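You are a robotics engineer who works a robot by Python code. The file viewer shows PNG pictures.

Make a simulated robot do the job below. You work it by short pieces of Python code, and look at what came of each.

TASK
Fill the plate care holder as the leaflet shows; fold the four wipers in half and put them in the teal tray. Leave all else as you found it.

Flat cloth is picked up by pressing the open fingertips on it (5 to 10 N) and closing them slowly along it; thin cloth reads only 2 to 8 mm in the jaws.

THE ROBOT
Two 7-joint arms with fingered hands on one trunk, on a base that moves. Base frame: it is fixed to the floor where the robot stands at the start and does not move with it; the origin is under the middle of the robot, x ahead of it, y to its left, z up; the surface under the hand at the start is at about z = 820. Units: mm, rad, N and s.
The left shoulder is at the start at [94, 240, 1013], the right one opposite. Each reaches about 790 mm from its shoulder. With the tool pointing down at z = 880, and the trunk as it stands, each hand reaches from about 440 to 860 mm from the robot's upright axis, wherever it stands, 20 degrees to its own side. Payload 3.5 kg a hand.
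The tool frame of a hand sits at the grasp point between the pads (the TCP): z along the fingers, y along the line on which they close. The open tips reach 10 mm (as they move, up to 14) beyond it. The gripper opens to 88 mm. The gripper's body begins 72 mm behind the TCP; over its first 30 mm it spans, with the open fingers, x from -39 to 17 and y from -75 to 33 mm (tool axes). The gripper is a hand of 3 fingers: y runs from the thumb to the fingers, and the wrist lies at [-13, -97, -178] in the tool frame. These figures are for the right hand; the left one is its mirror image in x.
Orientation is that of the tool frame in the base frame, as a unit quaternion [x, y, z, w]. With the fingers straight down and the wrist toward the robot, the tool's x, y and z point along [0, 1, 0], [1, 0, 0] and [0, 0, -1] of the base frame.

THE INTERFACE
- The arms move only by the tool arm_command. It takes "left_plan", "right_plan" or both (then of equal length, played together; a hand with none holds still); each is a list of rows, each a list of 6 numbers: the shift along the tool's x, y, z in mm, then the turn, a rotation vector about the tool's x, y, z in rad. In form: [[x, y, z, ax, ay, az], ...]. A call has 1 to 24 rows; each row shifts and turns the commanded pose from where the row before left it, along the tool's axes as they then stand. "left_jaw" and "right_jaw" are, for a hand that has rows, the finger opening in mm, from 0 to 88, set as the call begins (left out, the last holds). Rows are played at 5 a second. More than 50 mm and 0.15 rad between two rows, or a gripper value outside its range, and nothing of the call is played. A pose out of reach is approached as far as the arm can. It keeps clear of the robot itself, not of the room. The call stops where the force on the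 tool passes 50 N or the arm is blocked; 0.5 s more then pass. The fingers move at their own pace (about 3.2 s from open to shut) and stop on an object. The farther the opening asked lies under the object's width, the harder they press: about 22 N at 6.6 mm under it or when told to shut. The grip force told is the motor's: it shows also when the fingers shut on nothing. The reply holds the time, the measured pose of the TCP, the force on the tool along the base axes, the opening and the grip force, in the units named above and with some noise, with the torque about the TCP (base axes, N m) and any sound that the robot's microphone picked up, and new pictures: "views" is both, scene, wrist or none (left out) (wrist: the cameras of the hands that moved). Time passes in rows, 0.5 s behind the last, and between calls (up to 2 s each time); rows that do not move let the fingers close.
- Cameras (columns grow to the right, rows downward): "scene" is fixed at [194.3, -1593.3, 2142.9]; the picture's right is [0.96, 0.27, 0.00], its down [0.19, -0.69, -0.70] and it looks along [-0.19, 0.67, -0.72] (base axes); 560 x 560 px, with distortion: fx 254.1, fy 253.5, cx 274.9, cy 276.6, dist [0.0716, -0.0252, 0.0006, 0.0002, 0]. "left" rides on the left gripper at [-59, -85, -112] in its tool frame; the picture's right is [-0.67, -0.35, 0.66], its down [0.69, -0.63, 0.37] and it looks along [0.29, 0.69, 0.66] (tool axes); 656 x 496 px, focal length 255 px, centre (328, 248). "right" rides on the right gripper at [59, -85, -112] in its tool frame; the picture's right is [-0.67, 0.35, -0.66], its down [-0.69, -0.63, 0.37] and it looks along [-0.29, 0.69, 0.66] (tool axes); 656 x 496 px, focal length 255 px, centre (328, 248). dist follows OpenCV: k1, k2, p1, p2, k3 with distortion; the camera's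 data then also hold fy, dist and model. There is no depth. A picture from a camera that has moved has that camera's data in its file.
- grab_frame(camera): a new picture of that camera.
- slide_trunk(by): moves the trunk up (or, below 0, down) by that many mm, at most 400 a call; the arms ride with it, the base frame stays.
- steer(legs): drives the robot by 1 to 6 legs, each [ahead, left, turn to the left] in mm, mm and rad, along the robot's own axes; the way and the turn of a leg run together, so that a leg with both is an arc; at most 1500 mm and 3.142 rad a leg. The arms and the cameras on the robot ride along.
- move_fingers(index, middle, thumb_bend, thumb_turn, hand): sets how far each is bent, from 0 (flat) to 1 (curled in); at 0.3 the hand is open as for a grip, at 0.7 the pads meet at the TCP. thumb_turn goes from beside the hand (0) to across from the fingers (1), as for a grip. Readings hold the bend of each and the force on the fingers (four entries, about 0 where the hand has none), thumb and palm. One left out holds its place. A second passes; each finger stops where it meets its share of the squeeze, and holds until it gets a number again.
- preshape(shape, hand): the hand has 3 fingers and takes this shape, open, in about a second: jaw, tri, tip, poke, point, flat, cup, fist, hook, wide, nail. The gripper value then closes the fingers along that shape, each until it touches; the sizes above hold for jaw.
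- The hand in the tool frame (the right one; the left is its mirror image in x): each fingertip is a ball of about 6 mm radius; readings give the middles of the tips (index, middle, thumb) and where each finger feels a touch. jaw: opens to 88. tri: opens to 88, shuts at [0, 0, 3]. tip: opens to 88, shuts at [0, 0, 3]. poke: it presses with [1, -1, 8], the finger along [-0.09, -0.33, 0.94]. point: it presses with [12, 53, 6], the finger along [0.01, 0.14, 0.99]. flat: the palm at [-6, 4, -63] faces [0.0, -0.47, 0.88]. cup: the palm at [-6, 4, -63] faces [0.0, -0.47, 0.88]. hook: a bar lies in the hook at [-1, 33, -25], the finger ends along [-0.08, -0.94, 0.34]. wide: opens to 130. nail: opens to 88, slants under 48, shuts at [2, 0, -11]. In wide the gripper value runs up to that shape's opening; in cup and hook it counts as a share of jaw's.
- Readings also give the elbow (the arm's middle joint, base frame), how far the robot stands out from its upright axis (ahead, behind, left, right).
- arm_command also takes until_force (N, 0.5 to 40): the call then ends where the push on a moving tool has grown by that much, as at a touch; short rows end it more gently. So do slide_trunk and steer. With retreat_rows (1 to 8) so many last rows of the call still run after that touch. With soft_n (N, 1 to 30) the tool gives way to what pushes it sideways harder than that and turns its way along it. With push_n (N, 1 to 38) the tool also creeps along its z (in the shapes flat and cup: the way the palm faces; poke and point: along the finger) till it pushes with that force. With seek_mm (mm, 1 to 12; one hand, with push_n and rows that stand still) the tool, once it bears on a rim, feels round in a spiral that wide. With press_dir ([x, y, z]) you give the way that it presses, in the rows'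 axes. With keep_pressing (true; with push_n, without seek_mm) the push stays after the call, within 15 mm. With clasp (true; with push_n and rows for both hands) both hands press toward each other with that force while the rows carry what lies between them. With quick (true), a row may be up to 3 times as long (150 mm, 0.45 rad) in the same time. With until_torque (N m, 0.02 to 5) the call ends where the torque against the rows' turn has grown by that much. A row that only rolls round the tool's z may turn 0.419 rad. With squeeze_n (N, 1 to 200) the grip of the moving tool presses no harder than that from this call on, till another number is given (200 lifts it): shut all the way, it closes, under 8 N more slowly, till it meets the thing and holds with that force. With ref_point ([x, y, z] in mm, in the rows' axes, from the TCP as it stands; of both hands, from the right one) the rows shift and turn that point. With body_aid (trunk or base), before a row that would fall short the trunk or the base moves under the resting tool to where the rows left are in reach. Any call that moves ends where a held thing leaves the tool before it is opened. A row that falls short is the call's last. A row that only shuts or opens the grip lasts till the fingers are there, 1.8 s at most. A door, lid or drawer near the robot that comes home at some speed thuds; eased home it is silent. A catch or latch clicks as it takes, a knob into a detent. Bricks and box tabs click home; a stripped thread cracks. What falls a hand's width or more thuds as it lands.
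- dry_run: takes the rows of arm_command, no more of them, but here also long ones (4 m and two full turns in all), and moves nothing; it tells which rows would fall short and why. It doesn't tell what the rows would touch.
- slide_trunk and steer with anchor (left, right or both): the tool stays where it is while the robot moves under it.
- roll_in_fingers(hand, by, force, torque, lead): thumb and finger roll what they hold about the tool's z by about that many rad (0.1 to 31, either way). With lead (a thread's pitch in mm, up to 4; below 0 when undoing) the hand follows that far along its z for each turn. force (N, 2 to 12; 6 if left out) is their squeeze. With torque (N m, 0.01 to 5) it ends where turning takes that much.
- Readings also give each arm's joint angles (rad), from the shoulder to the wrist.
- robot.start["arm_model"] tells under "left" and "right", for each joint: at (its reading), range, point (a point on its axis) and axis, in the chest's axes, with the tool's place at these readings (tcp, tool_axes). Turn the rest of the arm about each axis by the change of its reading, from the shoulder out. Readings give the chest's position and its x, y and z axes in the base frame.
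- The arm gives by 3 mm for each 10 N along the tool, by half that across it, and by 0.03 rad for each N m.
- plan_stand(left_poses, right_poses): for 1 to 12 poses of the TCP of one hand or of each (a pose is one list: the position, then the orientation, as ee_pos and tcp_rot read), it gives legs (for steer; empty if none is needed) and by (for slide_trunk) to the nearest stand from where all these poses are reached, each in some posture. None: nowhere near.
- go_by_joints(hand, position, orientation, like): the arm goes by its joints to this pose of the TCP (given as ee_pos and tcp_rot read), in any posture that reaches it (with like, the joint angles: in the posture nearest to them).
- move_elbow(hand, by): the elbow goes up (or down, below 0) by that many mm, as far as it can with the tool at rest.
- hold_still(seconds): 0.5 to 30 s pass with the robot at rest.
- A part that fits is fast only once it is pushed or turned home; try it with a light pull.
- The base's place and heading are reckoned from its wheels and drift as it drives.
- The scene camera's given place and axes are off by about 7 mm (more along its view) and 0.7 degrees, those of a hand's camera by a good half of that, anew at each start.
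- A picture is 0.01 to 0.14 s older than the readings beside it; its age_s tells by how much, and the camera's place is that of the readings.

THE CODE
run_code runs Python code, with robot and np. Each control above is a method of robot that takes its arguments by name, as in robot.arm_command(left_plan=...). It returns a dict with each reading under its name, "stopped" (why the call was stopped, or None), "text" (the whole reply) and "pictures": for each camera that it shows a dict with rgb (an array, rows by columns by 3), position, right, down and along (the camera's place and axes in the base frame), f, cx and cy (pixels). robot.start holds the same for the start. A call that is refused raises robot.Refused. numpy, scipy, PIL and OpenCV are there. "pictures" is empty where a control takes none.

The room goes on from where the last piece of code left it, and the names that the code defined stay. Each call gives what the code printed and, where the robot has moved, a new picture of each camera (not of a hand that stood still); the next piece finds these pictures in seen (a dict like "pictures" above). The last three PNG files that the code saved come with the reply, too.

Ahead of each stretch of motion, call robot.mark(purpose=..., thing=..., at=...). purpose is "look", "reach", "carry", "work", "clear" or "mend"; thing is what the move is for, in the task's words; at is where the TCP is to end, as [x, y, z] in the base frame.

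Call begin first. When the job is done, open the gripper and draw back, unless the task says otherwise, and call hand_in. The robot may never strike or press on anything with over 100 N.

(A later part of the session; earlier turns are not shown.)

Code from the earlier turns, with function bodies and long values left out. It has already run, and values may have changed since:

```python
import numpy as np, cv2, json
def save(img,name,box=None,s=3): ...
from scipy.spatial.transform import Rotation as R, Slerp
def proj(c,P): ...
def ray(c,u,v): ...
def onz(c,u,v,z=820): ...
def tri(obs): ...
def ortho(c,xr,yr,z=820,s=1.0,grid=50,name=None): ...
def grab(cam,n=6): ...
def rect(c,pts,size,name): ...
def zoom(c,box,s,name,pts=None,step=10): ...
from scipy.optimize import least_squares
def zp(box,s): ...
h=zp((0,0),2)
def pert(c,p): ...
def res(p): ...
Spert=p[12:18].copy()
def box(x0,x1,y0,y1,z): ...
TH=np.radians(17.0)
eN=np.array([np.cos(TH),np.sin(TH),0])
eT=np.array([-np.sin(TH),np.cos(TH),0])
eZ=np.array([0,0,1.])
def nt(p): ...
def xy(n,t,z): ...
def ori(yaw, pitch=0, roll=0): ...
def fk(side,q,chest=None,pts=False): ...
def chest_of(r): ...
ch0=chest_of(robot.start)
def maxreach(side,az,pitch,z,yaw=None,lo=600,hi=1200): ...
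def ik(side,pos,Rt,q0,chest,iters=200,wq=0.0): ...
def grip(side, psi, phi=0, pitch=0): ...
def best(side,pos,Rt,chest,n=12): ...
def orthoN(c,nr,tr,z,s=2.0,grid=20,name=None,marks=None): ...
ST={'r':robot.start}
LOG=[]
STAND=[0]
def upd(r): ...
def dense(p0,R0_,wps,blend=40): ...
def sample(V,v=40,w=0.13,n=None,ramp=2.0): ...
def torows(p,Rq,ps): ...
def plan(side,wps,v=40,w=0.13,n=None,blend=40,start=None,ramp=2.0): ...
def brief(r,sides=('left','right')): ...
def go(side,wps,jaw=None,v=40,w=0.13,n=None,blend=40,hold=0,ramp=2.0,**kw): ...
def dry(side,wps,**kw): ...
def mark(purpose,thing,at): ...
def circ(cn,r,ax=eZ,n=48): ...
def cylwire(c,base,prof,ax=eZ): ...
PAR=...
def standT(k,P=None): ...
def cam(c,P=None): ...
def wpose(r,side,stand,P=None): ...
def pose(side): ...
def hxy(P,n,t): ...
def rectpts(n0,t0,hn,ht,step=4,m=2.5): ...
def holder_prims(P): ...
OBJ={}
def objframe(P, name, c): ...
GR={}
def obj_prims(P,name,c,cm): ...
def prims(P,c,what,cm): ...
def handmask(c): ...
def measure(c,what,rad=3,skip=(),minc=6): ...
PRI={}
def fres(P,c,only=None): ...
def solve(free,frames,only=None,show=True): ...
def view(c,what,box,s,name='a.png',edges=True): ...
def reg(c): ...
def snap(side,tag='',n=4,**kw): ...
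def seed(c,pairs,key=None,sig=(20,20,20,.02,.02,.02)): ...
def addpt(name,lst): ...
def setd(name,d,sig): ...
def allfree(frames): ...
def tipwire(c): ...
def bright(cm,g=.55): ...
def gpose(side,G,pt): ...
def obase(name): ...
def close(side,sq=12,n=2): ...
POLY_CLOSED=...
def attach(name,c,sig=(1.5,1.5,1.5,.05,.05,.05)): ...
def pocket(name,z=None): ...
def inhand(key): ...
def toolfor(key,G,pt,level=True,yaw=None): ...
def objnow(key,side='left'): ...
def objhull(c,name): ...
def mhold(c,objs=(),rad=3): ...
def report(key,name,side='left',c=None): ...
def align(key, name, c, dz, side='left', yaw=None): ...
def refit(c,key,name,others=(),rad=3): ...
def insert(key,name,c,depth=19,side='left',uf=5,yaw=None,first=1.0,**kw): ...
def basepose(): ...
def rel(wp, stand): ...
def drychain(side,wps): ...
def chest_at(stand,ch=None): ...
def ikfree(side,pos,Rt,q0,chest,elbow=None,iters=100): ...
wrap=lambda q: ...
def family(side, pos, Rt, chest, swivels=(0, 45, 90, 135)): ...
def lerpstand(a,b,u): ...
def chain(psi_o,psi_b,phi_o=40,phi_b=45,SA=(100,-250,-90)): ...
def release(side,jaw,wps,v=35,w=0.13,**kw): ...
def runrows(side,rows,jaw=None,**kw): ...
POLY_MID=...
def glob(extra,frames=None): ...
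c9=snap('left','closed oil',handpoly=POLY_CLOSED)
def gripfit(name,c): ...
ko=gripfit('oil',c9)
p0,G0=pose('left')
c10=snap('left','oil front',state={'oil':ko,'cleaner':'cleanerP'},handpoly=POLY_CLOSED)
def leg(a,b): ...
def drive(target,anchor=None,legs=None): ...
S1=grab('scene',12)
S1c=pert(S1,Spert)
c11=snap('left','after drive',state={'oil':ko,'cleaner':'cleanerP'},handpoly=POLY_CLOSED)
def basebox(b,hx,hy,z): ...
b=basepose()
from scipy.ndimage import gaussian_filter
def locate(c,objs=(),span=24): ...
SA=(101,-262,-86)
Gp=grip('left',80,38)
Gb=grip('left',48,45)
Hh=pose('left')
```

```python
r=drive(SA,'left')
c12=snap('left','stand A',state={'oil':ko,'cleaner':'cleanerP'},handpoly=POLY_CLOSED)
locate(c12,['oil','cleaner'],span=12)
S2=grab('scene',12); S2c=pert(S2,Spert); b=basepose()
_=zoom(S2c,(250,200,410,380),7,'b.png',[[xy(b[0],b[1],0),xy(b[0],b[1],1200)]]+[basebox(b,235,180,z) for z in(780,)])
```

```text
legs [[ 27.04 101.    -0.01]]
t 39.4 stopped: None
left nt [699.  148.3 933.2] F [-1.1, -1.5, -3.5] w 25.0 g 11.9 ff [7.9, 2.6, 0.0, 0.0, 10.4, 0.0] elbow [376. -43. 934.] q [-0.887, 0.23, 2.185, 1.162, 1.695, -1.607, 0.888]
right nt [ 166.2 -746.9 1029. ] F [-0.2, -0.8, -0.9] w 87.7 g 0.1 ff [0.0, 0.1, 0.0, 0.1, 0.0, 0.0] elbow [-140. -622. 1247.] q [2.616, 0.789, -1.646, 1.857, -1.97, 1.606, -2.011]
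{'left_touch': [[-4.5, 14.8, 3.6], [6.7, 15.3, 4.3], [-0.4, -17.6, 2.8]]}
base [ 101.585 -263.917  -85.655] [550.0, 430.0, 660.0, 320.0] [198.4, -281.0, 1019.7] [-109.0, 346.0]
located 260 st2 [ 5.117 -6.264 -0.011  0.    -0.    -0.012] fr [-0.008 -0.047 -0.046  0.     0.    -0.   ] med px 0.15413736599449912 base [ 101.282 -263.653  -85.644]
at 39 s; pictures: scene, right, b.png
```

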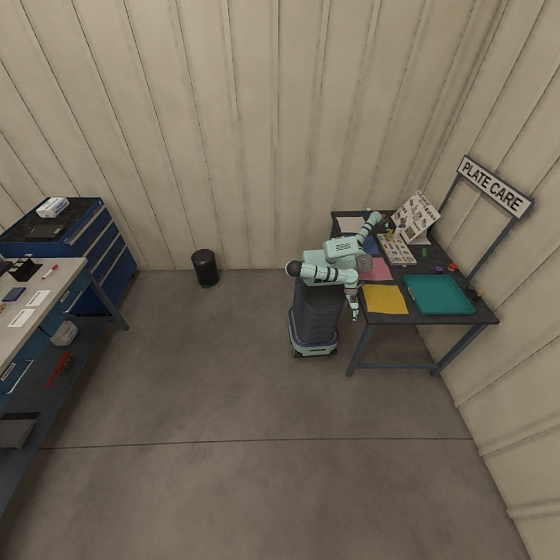

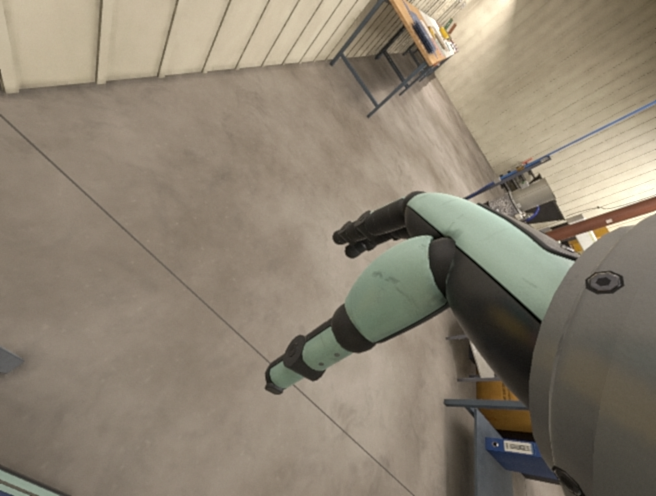

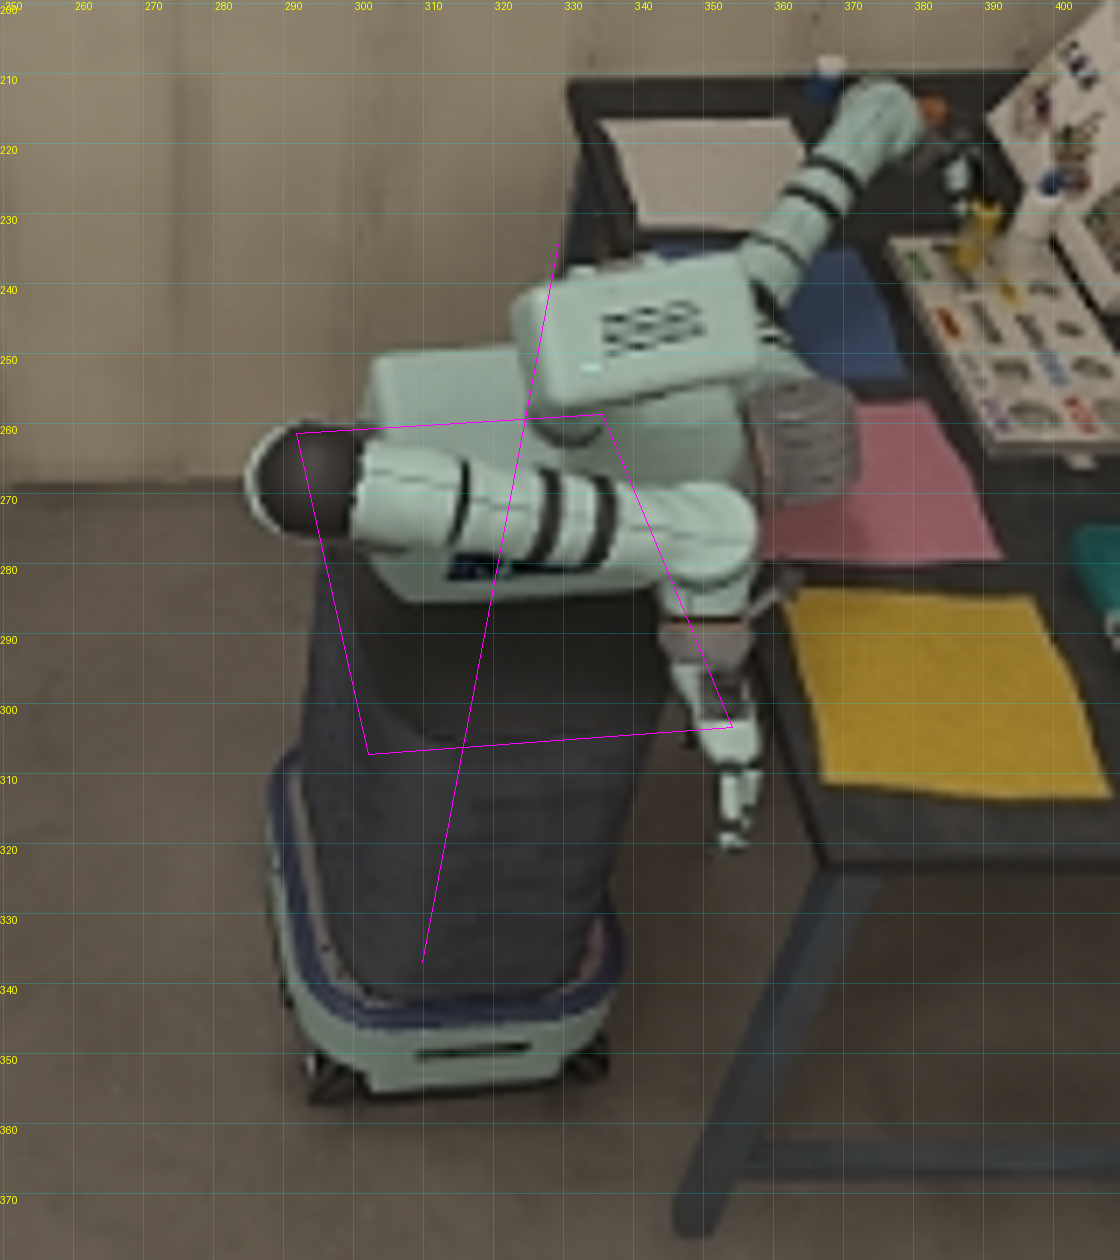

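```python
def wchest():
    cp,cR=chest_of(ST['r']); Rm,tt=standT(STAND[0]); U,_,Vt=np.linalg.svd(cR); return Rm.apply(cp)+tt,Rm.as_matrix()@U@Vt
def sim(side,wps,q=None,ch=None,start=None,show=True):
    q=np.array(ST['r'][side+'_joint angles'] if q is None else q); ch=ch or wchest(); p,Rq=start or pose(side)
    f0=fk(side,q,ch); off=f0[1].T@(f0[0]-p); lo=1e9
    for w in wps:
        for p1,R1 in sample(dense(p,Rq,[w]),15,.05,ramp=.5):
            q,e=ik(side,p1+R1.apply(off),R1,q,ch,30); E=fk(side,q,ch,True)[2][3]; lo=min(lo,E[2])
        p,Rq=w[0],w[1]
        if show: print('sim',nt(p).round(),'err',round(e,1),'q',q.round(2),'elbow',nt(E).round(),'lowest',round(lo))
    return q
print('check on an earlier move, real end',c10['r']['left_joint angles'])
sim('left',[(p0+65*eZ-15*eN,G0),(xy(700,140,935),grip('left',50,38))],c9['r']['left_joint angles'],ch0,wpose(c9['r'],'left',0))
print('next')
Wn=[(xy(797,117,925),Gp),(xy(797,117,888),Gp),(xy(740,117,950),Gp),(xy(1010,-440,935),Gb),(xy(1068,-497,865),Gb),(xy(797,42,872),grip('left',80,45)),(xy(1063,-206,856),grip('left',62,45))]
_=sim('left',Wn)
```

```text
check on an earlier move, real end [-0.545, 2.396, 0.761, 1.883, 1.382, -1.173, 2.922]
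sim [764. 573. 947.] err 0.0 q [-0.72  2.27  0.25  0.84  2.14 -0.65  1.85] elbow [ 363.  391. 1131.] lowest 1102
sim [700. 140. 935.] err 0.2 q [-0.33  2.54  0.45  1.89  1.41 -0.96  2.94] elbow [ 359.  316. 1211.] lowest 1102
next
sim [797. 117. 925.] err 0.0 q [-0.81  0.37  1.98  1.37  1.07 -1.54  1.7 ] elbow [429. -59. 920.] lowest 919
sim [797. 117. 888.] err 0.0 q [-0.75  0.33  1.95  1.37  1.01 -1.46  1.67] elbow [423. -66. 899.] lowest 899
sim [740. 117. 950.] err 0.2 q [-0.84  0.23  2.04  1.55  1.21 -1.68  1.74] elbow [386. -50. 918.] lowest 899
sim [1010. -440.  935.] err 0.0 q [-0.31  1.2   1.17  1.29  0.89 -1.54  2.26] elbow [ 630. -255.  948.] lowest 897
sim [1068. -497.  865.] err 0.1 q [ 0.09  1.37  0.66  0.73  0.76 -1.11  2.16] elbow [ 646. -344.  960.] lowest 897
sim [797.  42. 872.] err 0.0 q [-0.91  0.16  1.56  1.72  0.97 -1.28  2.13] elbow [365. -46. 922.] lowest 897
sim [1063. -206.  856.] err 0.0 q [-0.53  1.09  1.27  0.81  0.82 -1.01  1.98] elbow [ 610. -202.  952.] lowest 897
at 39 s; pictures: none, as the robot has not moved
```

```python
ph,Gh=toolfor(ko,Gp,pocket('oil',8))
mark('carry','oil bottle',toolfor(ko,Gp,pocket('oil',-15))[0])
r=upd(robot.move_elbow(hand='left',by=50)); brief(r,('left',))
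W=[(ph+22*eZ-25*eN-6*eT,Gh,25),(ph,Gh)]
sim('left',W+[(ph-24*eZ,Gh)])
r=go('left',W,v=30)
def newstate(key,sig=(1,1,1,.03,.03,.03)):
    nm,i=key.split('@'); k2='%s@%d'%(nm,int(i)+1); GR[k2]=GR[key]; PAR['o_'+k2]=PAR['o_'+key].copy(); PRI['o_'+k2]=(PAR['o_'+key].copy(),np.array(sig)); return k2
PS={'cleaner':'cleanerP'}
def hover(key,name,box=(270,230,500,470),others=None,side='left',poly=None,s=5):
    key=newstate(key); c=snap(side,'hover '+name,state={**PS,name:key},handpoly=POLY_CLOSED if poly is None else poly)
    refit(c,key,name,list(PS) if others is None else others); report(key,name,side,c); view(c,[name,'holder'],box,s,'a.png'); return key,c
ko,c13=hover(ko,'oil')
```

```text
t 40.3 stopped: None
left nt [698.2 148.  933.3] F [-0.8, -1.3, -3.0] w 25.0 g 12.0 ff [7.9, 2.6, 0.1, 0.0, 10.5, 0.0] elbow [337. -31. 981.] q [-1.096, 0.134, 1.777, 1.168, 1.923, -1.288, 0.82]
{'left_touch': [[-4.9, 13.9, 2.7], [7.5, 13.9, 4.4], [-0.8, -18.0, 3.5]]}
sim [770. 112. 932.] err 0.2 q [-1.12  0.23  1.59  1.47  1.29 -1.3   1.88] elbow [365. -30. 991.] lowest 981
sim [795. 118. 910.] err 0.0 q [-1.07  0.3   1.57  1.36  1.23 -1.23  1.84] elbow [390. -35. 982.] lowest 981
sim [795. 118. 886.] err 0.1 q [-1.03  0.28  1.55  1.36  1.18 -1.2   1.84] elbow [389. -37. 967.] lowest 967
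t 42.1 stopped: None
left nt [790.6 126.6 910.1] F [0.0, -1.0, -2.9] w 24.8 g 11.7 ff [7.9, 2.7, 0.0, 0.0, 10.4, 0.0] elbow [412. -50. 934.] q [-0.873, 0.333, 1.852, 1.342, 1.124, -1.435, 1.731]
{'left_touch': [[-4.9, 14.9, 4.1], [6.5, 14.2, 4.0], [0.0, -17.6, 3.1]], "left joints allow a turn about the tool's z of": [1.745, -1.222]}
(63, 100) inhand [33.443  0.26  44.733  0.018 -0.003 -0.   ] fr [-0.528 -0.494  0.4    0.001 -0.001  0.   ]
bottom-pocket (n,t,z) [-1.27  1.41  8.52] axis [-0.    -0.004  1.   ] yaw -0.37 holder yaw -0.35
at 42 s; pictures: scene, left, a.png
```

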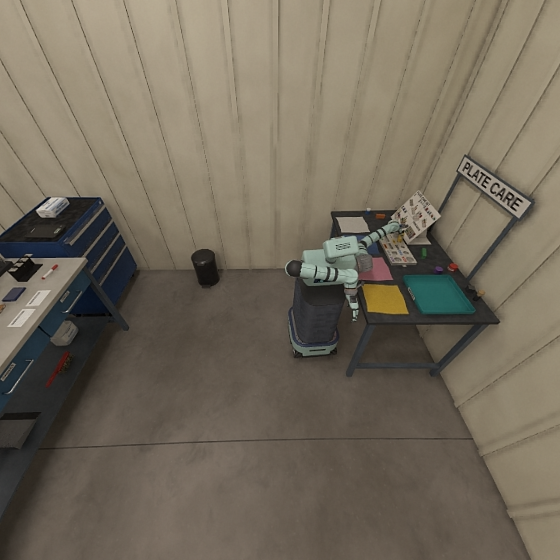

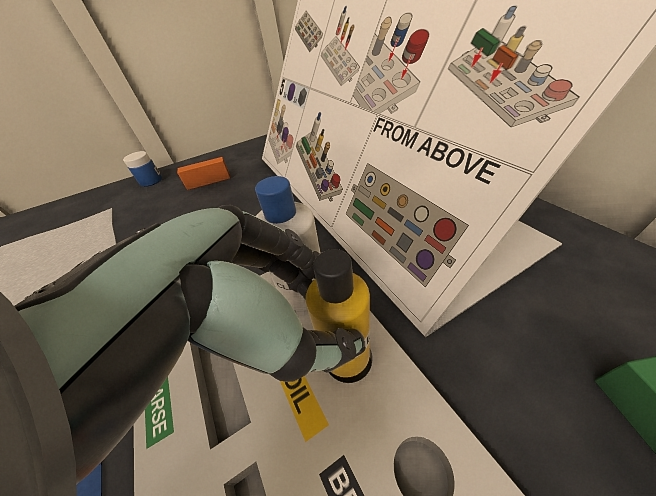

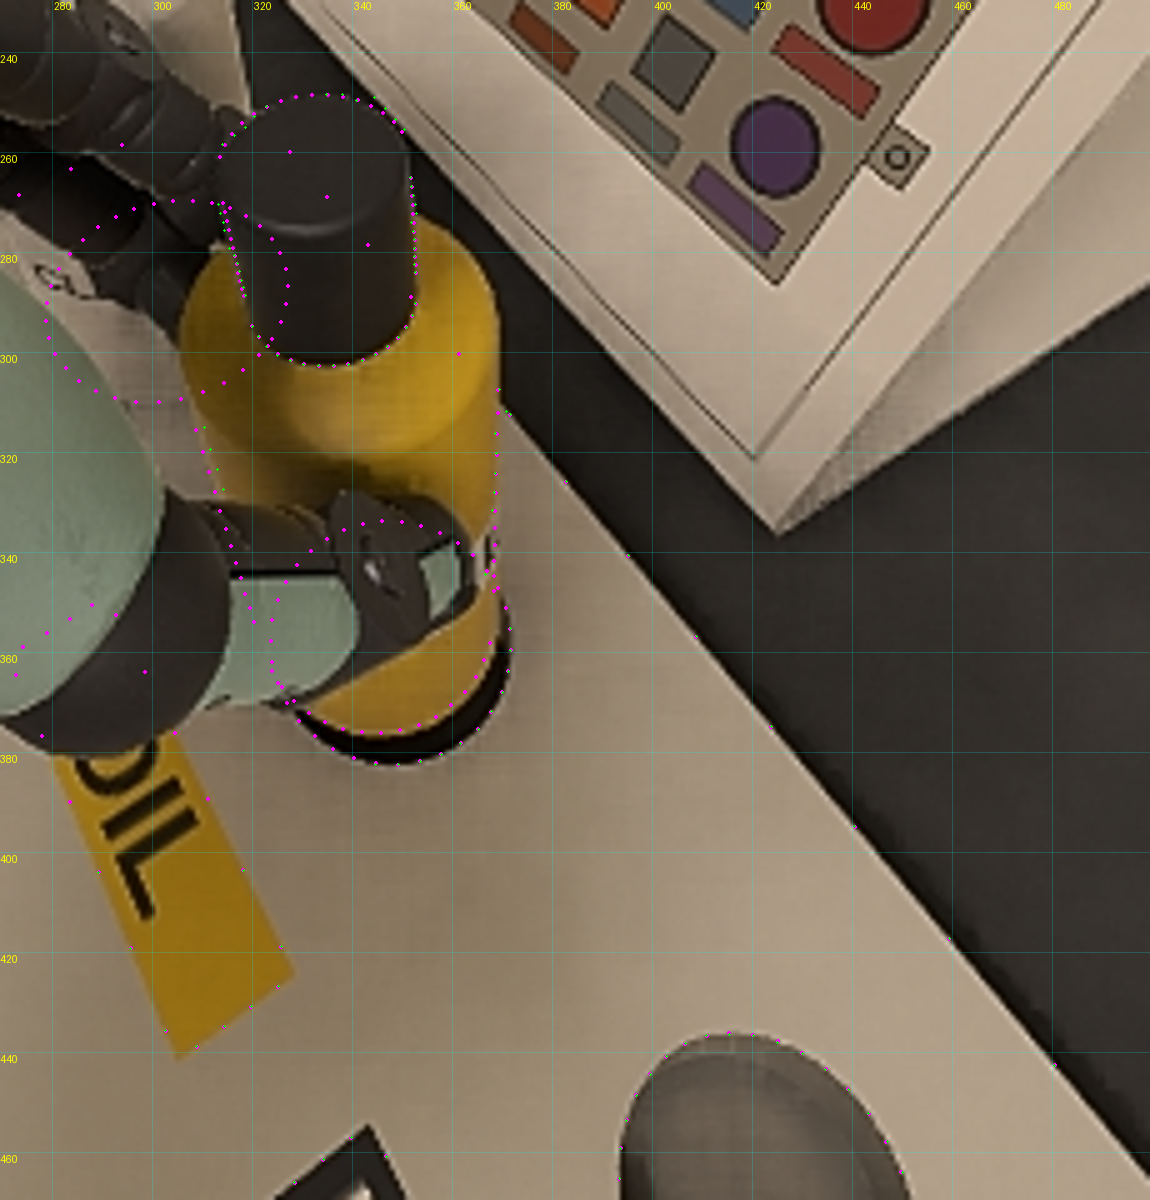

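```python
r=insert(ko,'oil',c13,18)
c14=snap('left','in oil',state={**PS,'oil':ko},handpoly=POLY_CLOSED)
view(c14,['oil','holder'],(270,230,500,470),5,'a.png')
```

```text
bottom-pocket (n,t,z) [-1.27  1.41  8.52] axis [-0.    -0.004  1.   ] yaw -0.37 holder yaw -0.35
t 44.4 stopped: stopped in row 8 (left hand): the force on the tool changed by as much as was asked; the commanded pose now lies on the row's line, as far along as the tool got
left nt [792.1 125.3 888.3] F [0.6, -0.9, 0.1] w 24.5 g 12.0 ff [8.5, 2.7, 0.0, 0.1, 10.6, 0.0] elbow [412. -53. 922.] q [-0.84, 0.316, 1.827, 1.344, 1.08, -1.388, 1.721]
{'left_touch': [[-4.4, 14.6, 2.8], [7.8, 13.4, 5.2], [-0.8, -17.4, 3.4]], "left joints allow a turn about the tool's z of": [1.745, -1.222], 'stopped in row 8 (left hand)': "the force on the tool changed by as much as was asked; the commanded pose now lies on the row's line, as far along as the tool got"}
depth reached -13.3
at 44 s; pictures: scene, left, a.png
```

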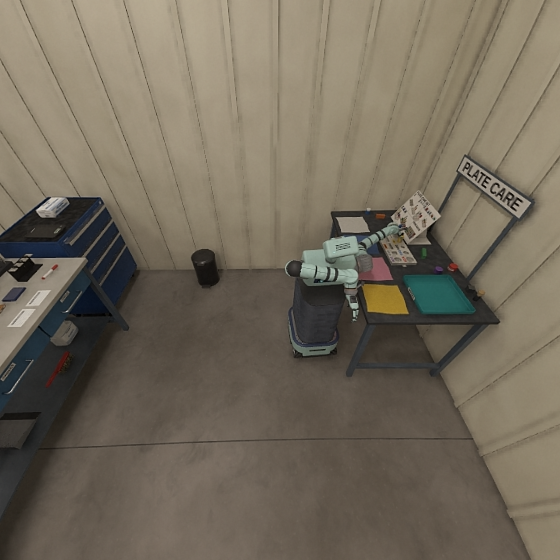

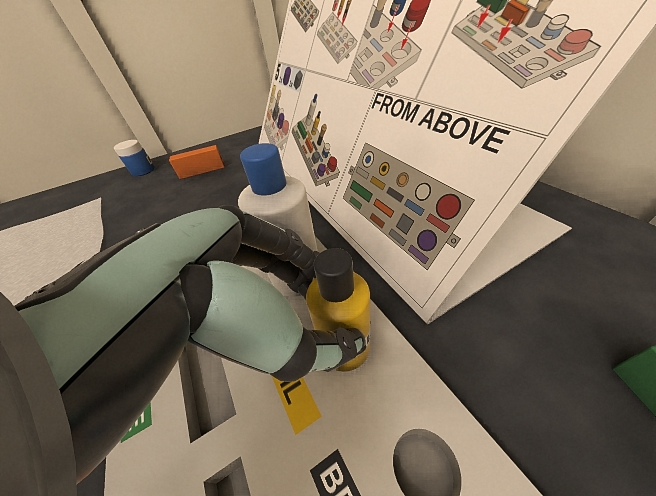

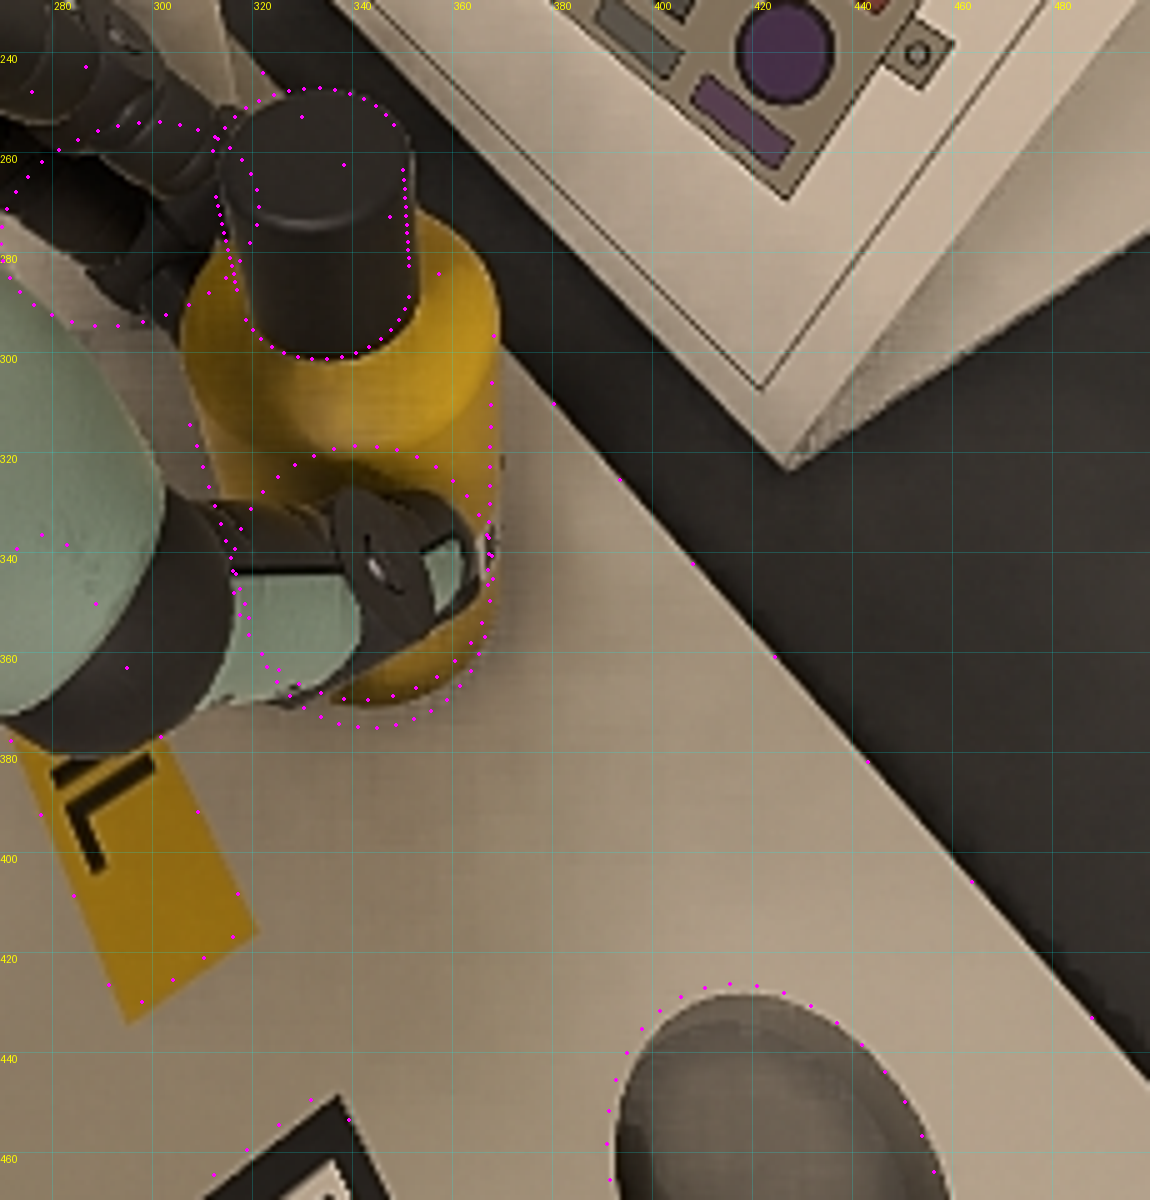

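```python
def placed(name,yaw=0):
    pk=nt(pocket(name)); PAR['o_'+name+'P']=np.array([pk[0],pk[1],yaw,PAR['zh'][0]-15-PAR['zt'][0]]); PS[name]=name+'P'
placed('oil')
p0,G0=pose('left'); pr=p0-75*G0.apply(eZ)
mark('clear','oil bottle',pr)
r=release('left',48,[(pr,G0)],v=30)
c15=snap('left','left oil',state=dict(PS),handpoly=POLY_MID)
pb=xy(1067,-500,865)
mark('reach','brush',pb)
W=[(xy(905,-300,965),grip('left',52,45))]
sim('left',W)
r=go('left',W,v=45,jaw=56)
c16=snap('left','way to brush',state=dict(PS),handpoly=POLY_MID)
save(c16['rgb'],'a.png',None,2); save(c15['rgb'],'b.png',None,1.5)
```

```text
t 47.4 stopped: None
left nt [747.2 134.2 946.4] F [-0.1, -1.0, -2.1] w 47.4 g 0.1 ff [0.1, 0.0, 0.1, 0.0, 0.0, 0.0] elbow [379. -39. 949.] q [-0.951, 0.241, 1.895, 1.443, 1.257, -1.52, 1.744]
{"left joints allow a turn about the tool's z of": [1.92, -1.396]}
sim [ 905. -300.  965.] err 0.0 q [-0.73  0.81  1.52  1.83  1.16 -1.75  2.39] elbow [ 549. -123.  947.] lowest 934
t 50.5 stopped: None
left nt [ 906.  -290.2  966.3] F [-0.8, -1.0, -3.0] w 56.8 g 0.0 ff [0.1, 0.1, 0.0, 0.0, 0.0, 0.0] elbow [ 546. -118.  948.] q [-0.735, 0.806, 1.525, 1.845, 1.166, -1.751, 2.403]
{"left joints allow a turn about the tool's z of": [1.222, -0.524]}
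at 50 s; pictures: scene, left, a.png, b.png
```

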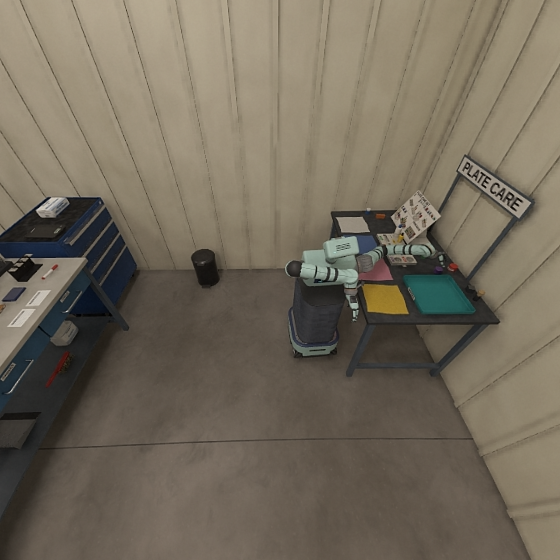

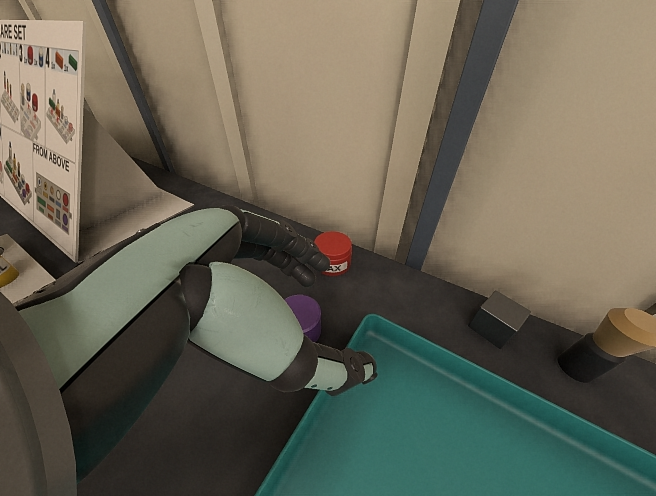

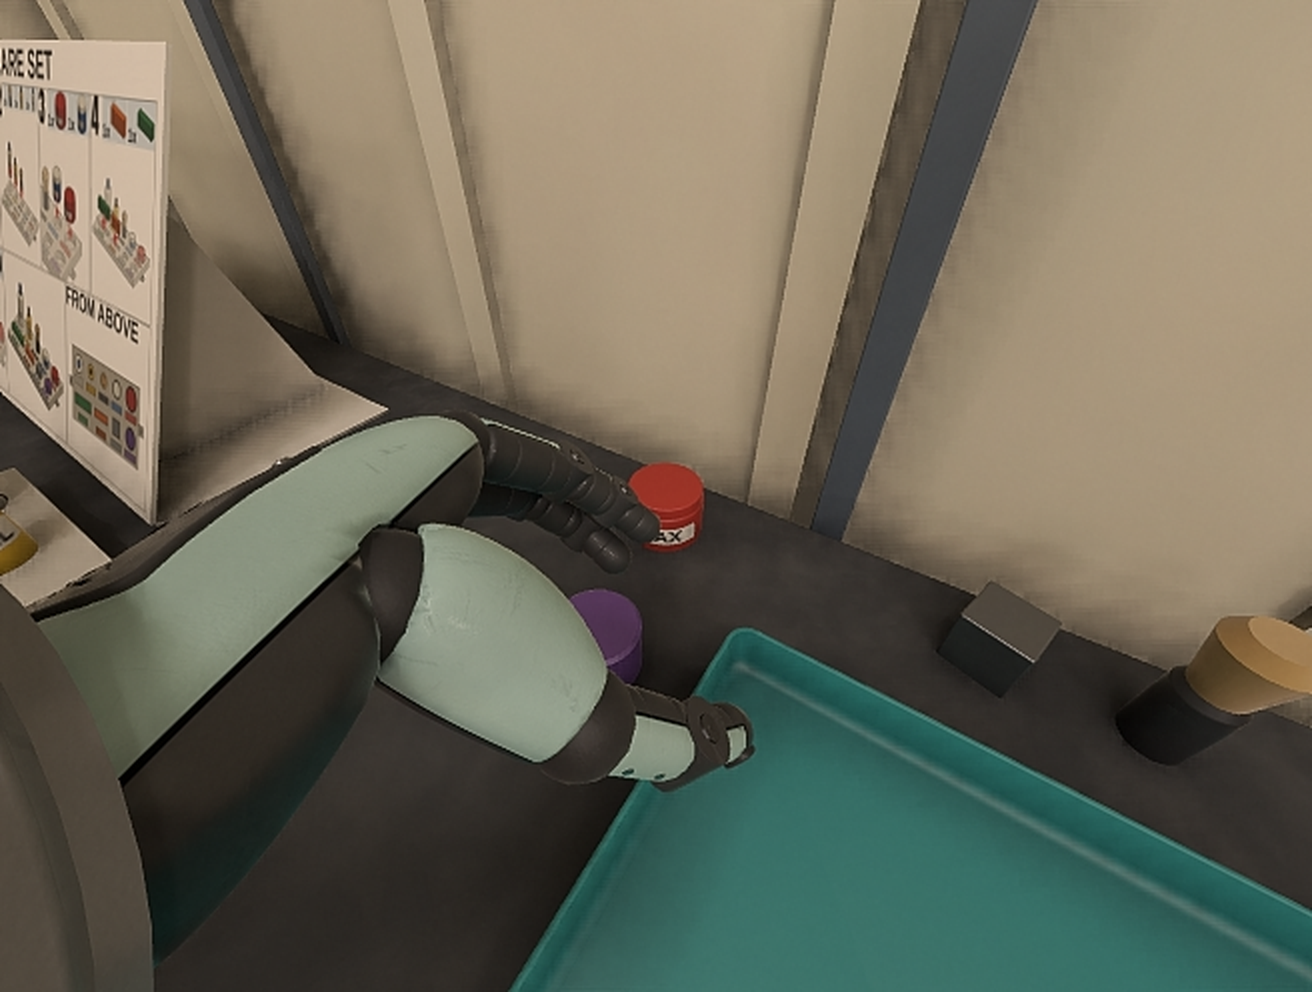

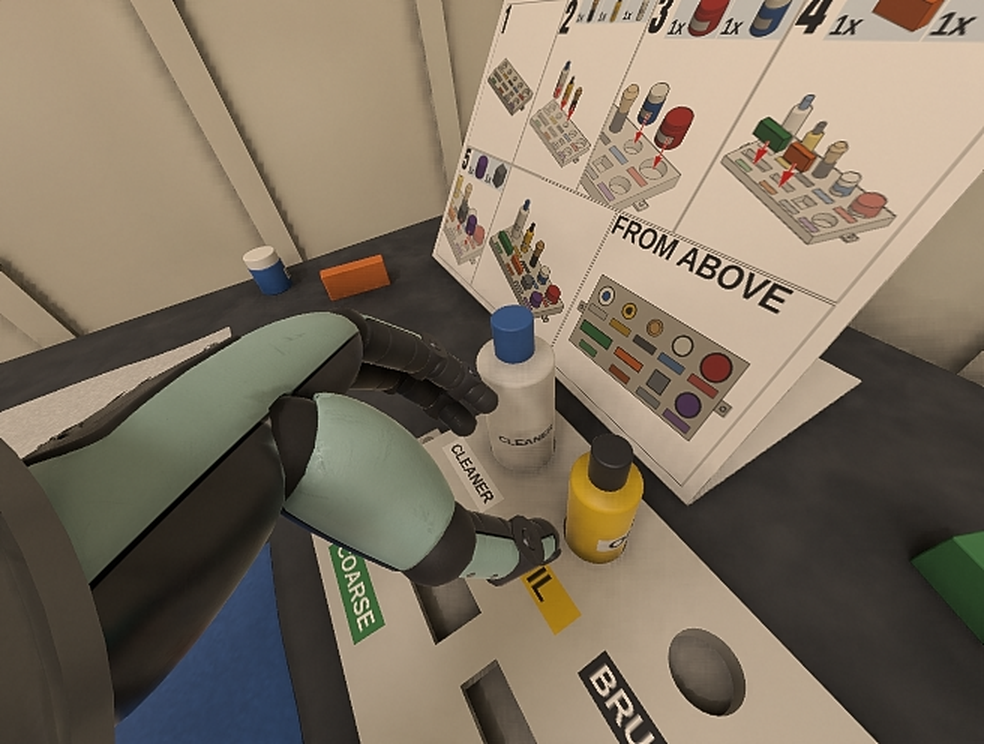

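```python
cm=cam(c16); zt=PAR['zt'][0]
lb=[nt(onz(cm,*h(*q),zt)) for q in((938,652),(1002,696))]; print('lap bottom near edge',lb)
for H in(34,38,42): print(H,[nt(onz(cm,*h(*q),zt+H)).round(1) for q in((962,617),(1033,661),(1061,624),(992,581))])
OBJ['brush']=[('side',0,0.,1),('near',0,0.,0)]; setd('brush',[14.7,45,19,78],[2,.1,.1,.1])
OBJ['wax']=[('side',0,0.,1),('near',0,0.,0),('far',0,1,0)]; setd('wax',[26.5,38],[2,5])
OBJ['puck']=[('side',0,0.,1),('near',0,0.,0),('far',0,1,0)]; setd('puck',[24,33],[2,5])
PAR['o_brush']=nt(onz(cm,*h(1160,725),zt))[:2]; PAR['o_wax']=np.array([1062,-206.]); PAR['o_puck']=np.array([951,-232.])
print(PAR['o_brush'])
zoom(bright(cm,.7),(455,275,656,400),7,'a.png',cylwire(cm,obase('brush'),[(14.7,0,45),(19,72,78)]),20)
view(c16,['wax','puck'],(270,215,400,360),7,'b.png')
print('tray rim',[nt(onz(cm,*h(*q),zt+30)).round() for q in((745,628),(1000,762),(1311,910),(512,990))])
```

```text
lap bottom near edge [array([1055.559, -397.585,  825.621]), array([1045.266, -431.871,  825.621])]
34 [array([1055.9, -397.6,  859.6]), array([1046.2, -431.7,  859.6]), array([1079.3, -443.5,  859.6]), array([1092.2, -409. ,  859.6])]
38 [array([1052. , -396.6,  863.6]), array([1042.4, -430.1,  863.6]), array([1075. , -441.7,  863.6]), array([1087.6, -407.8,  863.6])]
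42 [array([1048. , -395.6,  867.6]), array([1038.6, -428.5,  867.6]), array([1070.6, -439.9,  867.6]), array([1083. , -406.6,  867.6])]
[1071.435 -503.931]
tray rim [array([ 990., -300.,  856.]), array([ 986., -423.,  856.]), array([ 989., -525.,  856.]), array([ 821., -292.,  856.])]
at 50 s; pictures: a.png, b.png
```

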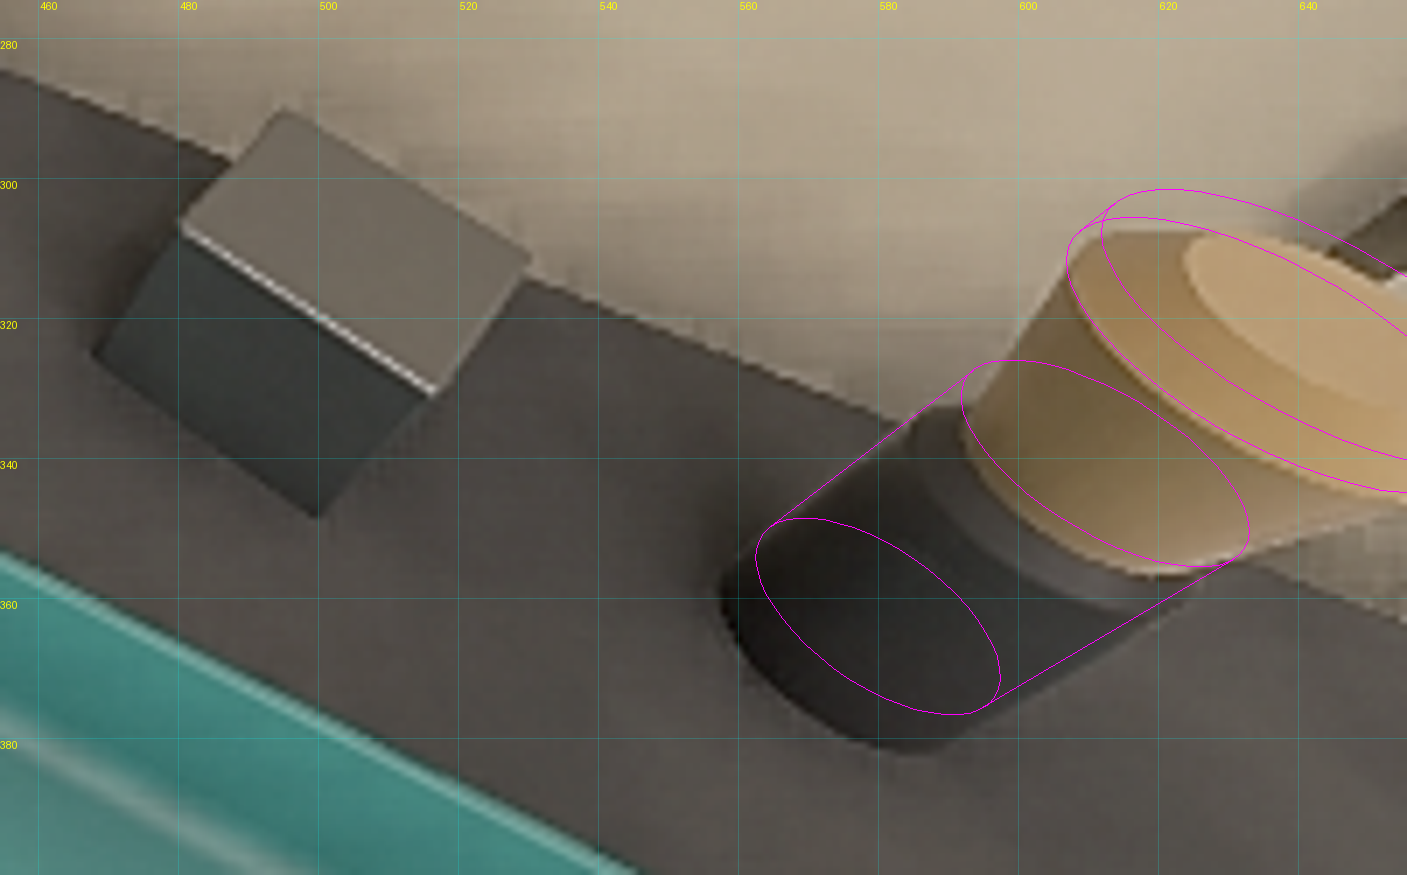

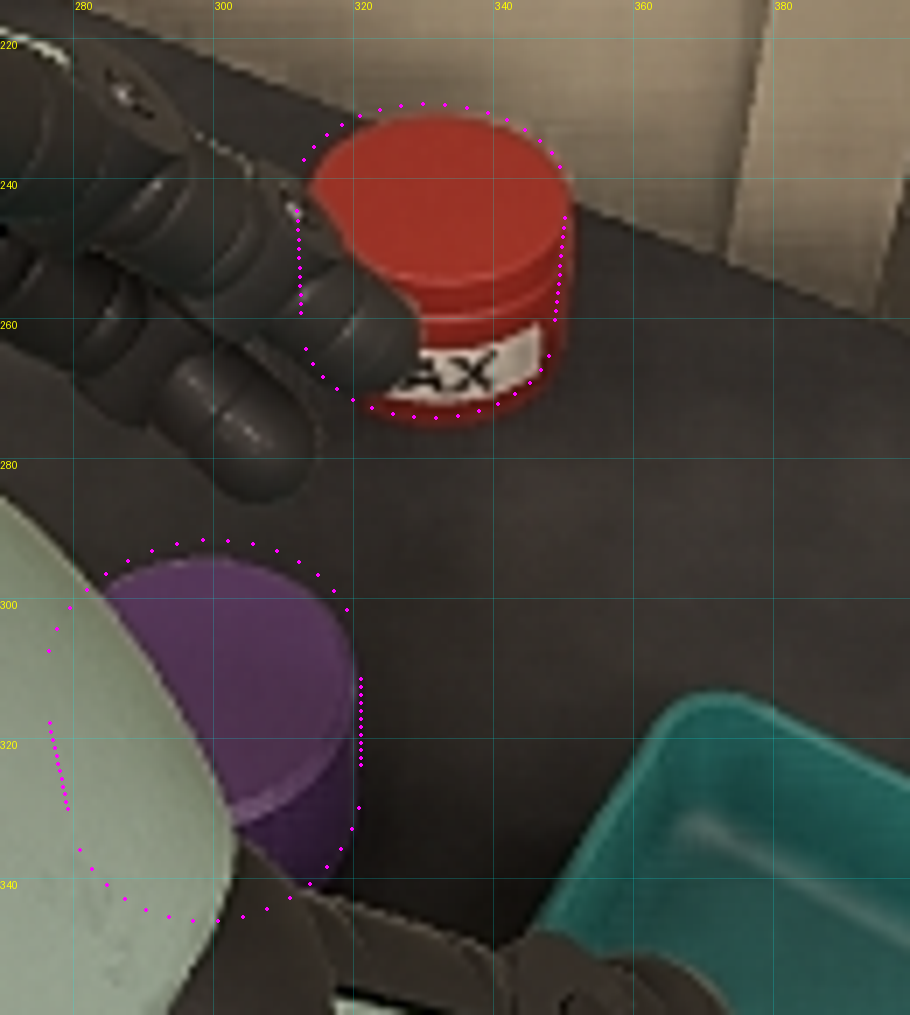

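```python
PAR['o_brush']=np.array([1065.,-502.]); setd('brush',[14.7,40,19,78],[2,.1,.1,.1])
OBJ['lap']='box'; setd('lap',[18.6,18.6,34],[2,2,4]); PAR['o_lap']=np.array([1068.4,-420.4,np.radians(-17.5)])
for it in range(2):
    print(measure(c16,['brush'],rad=3,minc=3),measure(c16,['lap'],rad=3,minc=4)); solve(['o_brush','o_lap','d_lap'],[c16],only=['brush','lap'],show=it==1)
pb=gpose('left',Gb,obase('brush')+31*eZ); zb_=Gb.apply(eZ)
W=[(pb-80*zb_,Gb)]
drychain('left',W+[(pb,Gb),(pb+50*eZ-15*eN,Gb)]); sim('left',W+[(pb,Gb)])
mark('reach','brush',pb)
r=go('left',W,v=40)
c17=snap('left','pre brush',state=dict(PS),handpoly=POLY_MID)
zoom(bright(cam(c17),.7),(280,230,520,440),5,'a.png',cylwire(cam(c17),obase('brush'),[(14.7,0,42),(19,72,78)]),20)
```

```text
32 67
40 66
o_brush [1061.981 -498.77 ] +- [0.212 0.16 ]
o_lap [1066.381 -419.779   -0.322] +- [0.364 0.17  0.01 ]
d_lap [18.771 18.697 36.204] +- [0.228 0.122 0.387]
px med [0.13]
every row is in reach
left fingertips at the last pose, as now bent (base frame): [[1165.0, -132.0, 912.0], [1155.0, -127.0, 901.0], [1133.0, -192.0, 909.0]]
sim [1019. -460.  916.] err 0.0 q [-0.41  1.29  1.03  1.2   0.95 -1.39  2.36] elbow [ 635. -260.  975.] lowest 949
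sim [1061. -498.  860.] err 0.0 q [-0.04  1.41  0.58  0.79  0.87 -1.09  2.27] elbow [ 646. -331.  971.] lowest 949
t 53.1 stopped: None
left nt [1020.8 -450.1  917.5] F [-1.1, -1.3, -1.4] w 56.8 g 0.0 ff [0.0, 0.0, 0.0, 0.0, 0.0, 0.0] elbow [ 635. -256.  970.] q [-0.382, 1.279, 1.049, 1.21, 0.937, -1.41, 2.347]
{"left joints allow a turn about the tool's z of": [2.094, -0.873]}
at 53 s; pictures: scene, left, a.png
```

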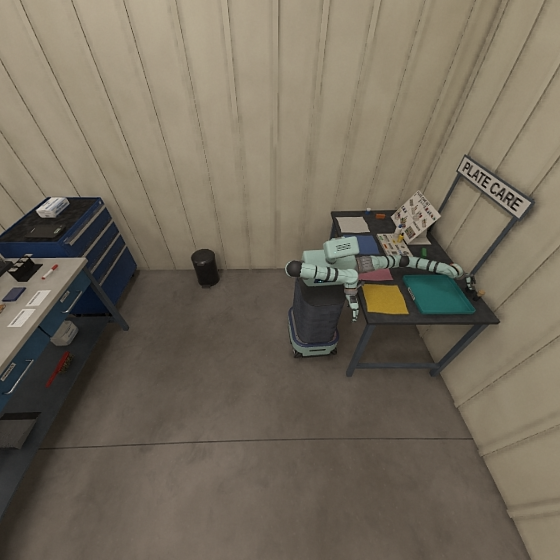

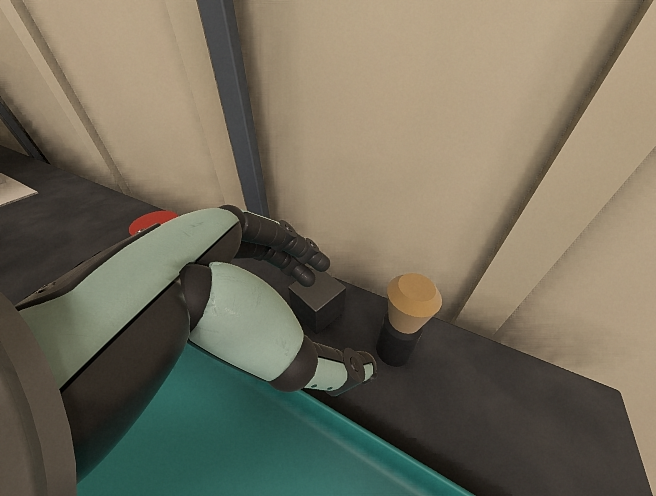

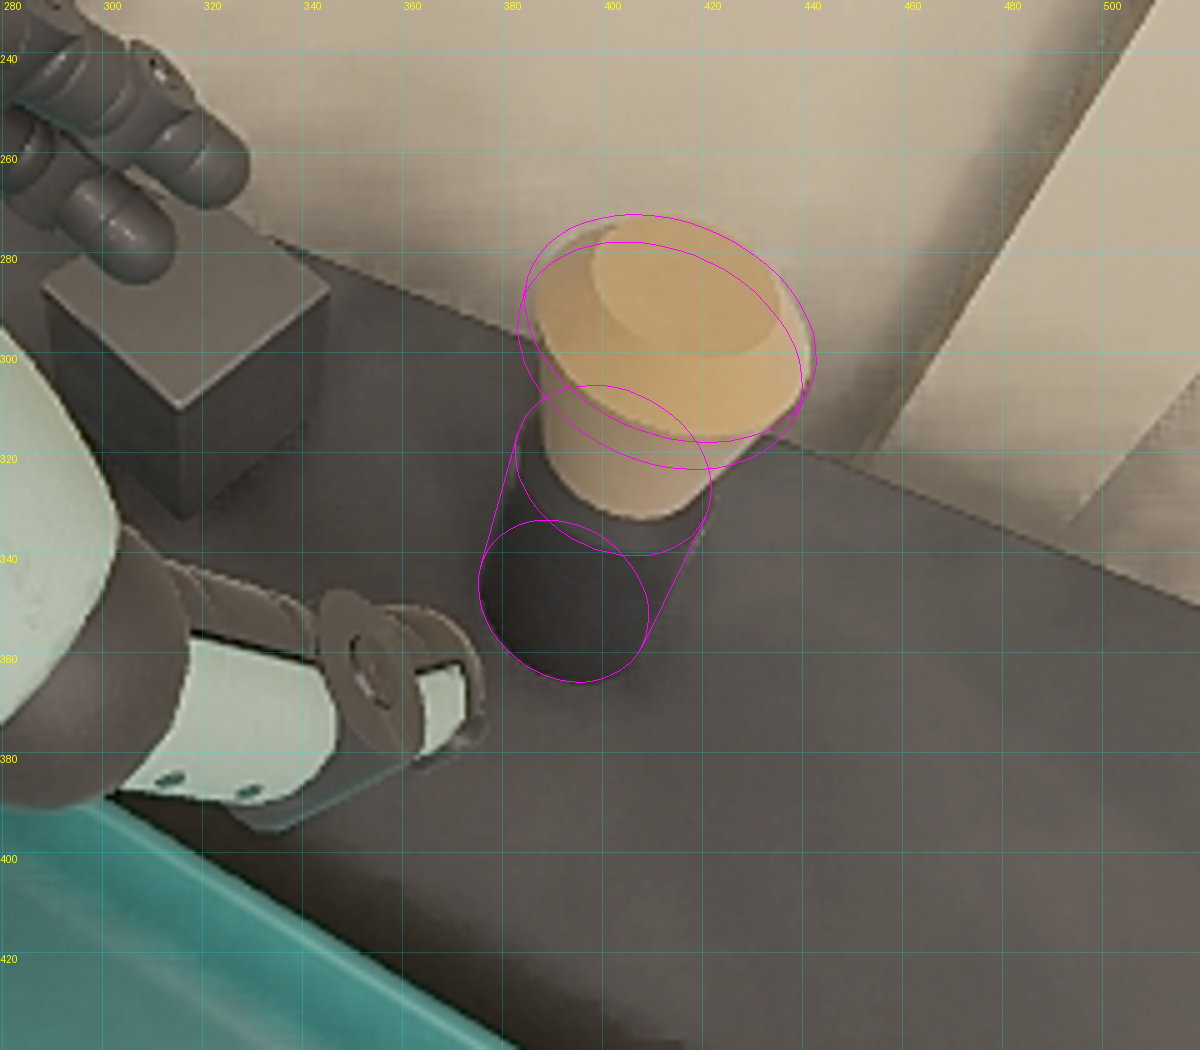

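```python
def objhull(c,name):
    cm=cam(c); base,Ro=objframe(PAR,name,c); d=PAR['d_'+name]; M=Ro.as_matrix()
    if OBJ[name]=='box': P=np.array([base+M@[a*d[0],b*d[1],h_*d[2]] for a in(1,-1) for b in(1,-1) for h_ in(0,1)])
    else:
        H=lambda h_:(d[h_] if isinstance(h_,int) else h_)
        P=np.vstack([circ(base+M[:,2]*H(hh),d[ri],M[:,2]) for kind,ri,h0,h1 in OBJ[name] for hh in((h0,h1) if kind=='side' else (h0,))])
    q=proj(cm,P); q=q[np.isfinite(q).all(1)]
    if len(q)<3: return None
    hull=cv2.convexHull(q.astype(np.float32))[:,0]; cn=hull.mean(0); dv=hull-cn
    return np.clip(hull+2.5*dv/np.linalg.norm(dv,axis=1)[:,None],-3000,3000)
OBJ['brush']=[('side',0,0.,1),('near',0,0.,0),('near',2,3,0),('near',4,5,0),('near',6,7,0),('far',6,7,0)]
setd('brush',[14.7,40,11.5,44.5,17.8,76,11.5,84],[1,.1,2,4,2,4,2,4])
for it in range(2):
    for c in(c16,c17): print(measure(c,['brush'],rad=3-it,minc=2.5),measure(c,['lap'],rad=3-it,minc=4),end=';')
    solve(['o_brush','d_brush','o_lap','d_lap','fr%d'%c16['id'],'fr%d'%c17['id']],[c16,c17],only=['brush','lap'],show=it==1)
view(c17,['brush','lap'],(280,230,520,440),5,'a.png')
```

```text
89 66;103 39;88 66;102 36;o_brush [1061.742 -498.67 ] +- [0.578 0.465]
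d_brush [14.387 40.    11.821 48.334 17.868 78.336 11.877 86.321] +- [0.081 0.1   0.213 0.383 0.224 0.346 0.086 0.22 ]
o_lap [1067.19  -420.309   -0.322] +- [0.606 0.455 0.006]
d_lap [18.8   18.766 35.824] +- [0.138 0.119 0.315]
px med [0.13, 0.11]
at 53 s; pictures: a.png
```

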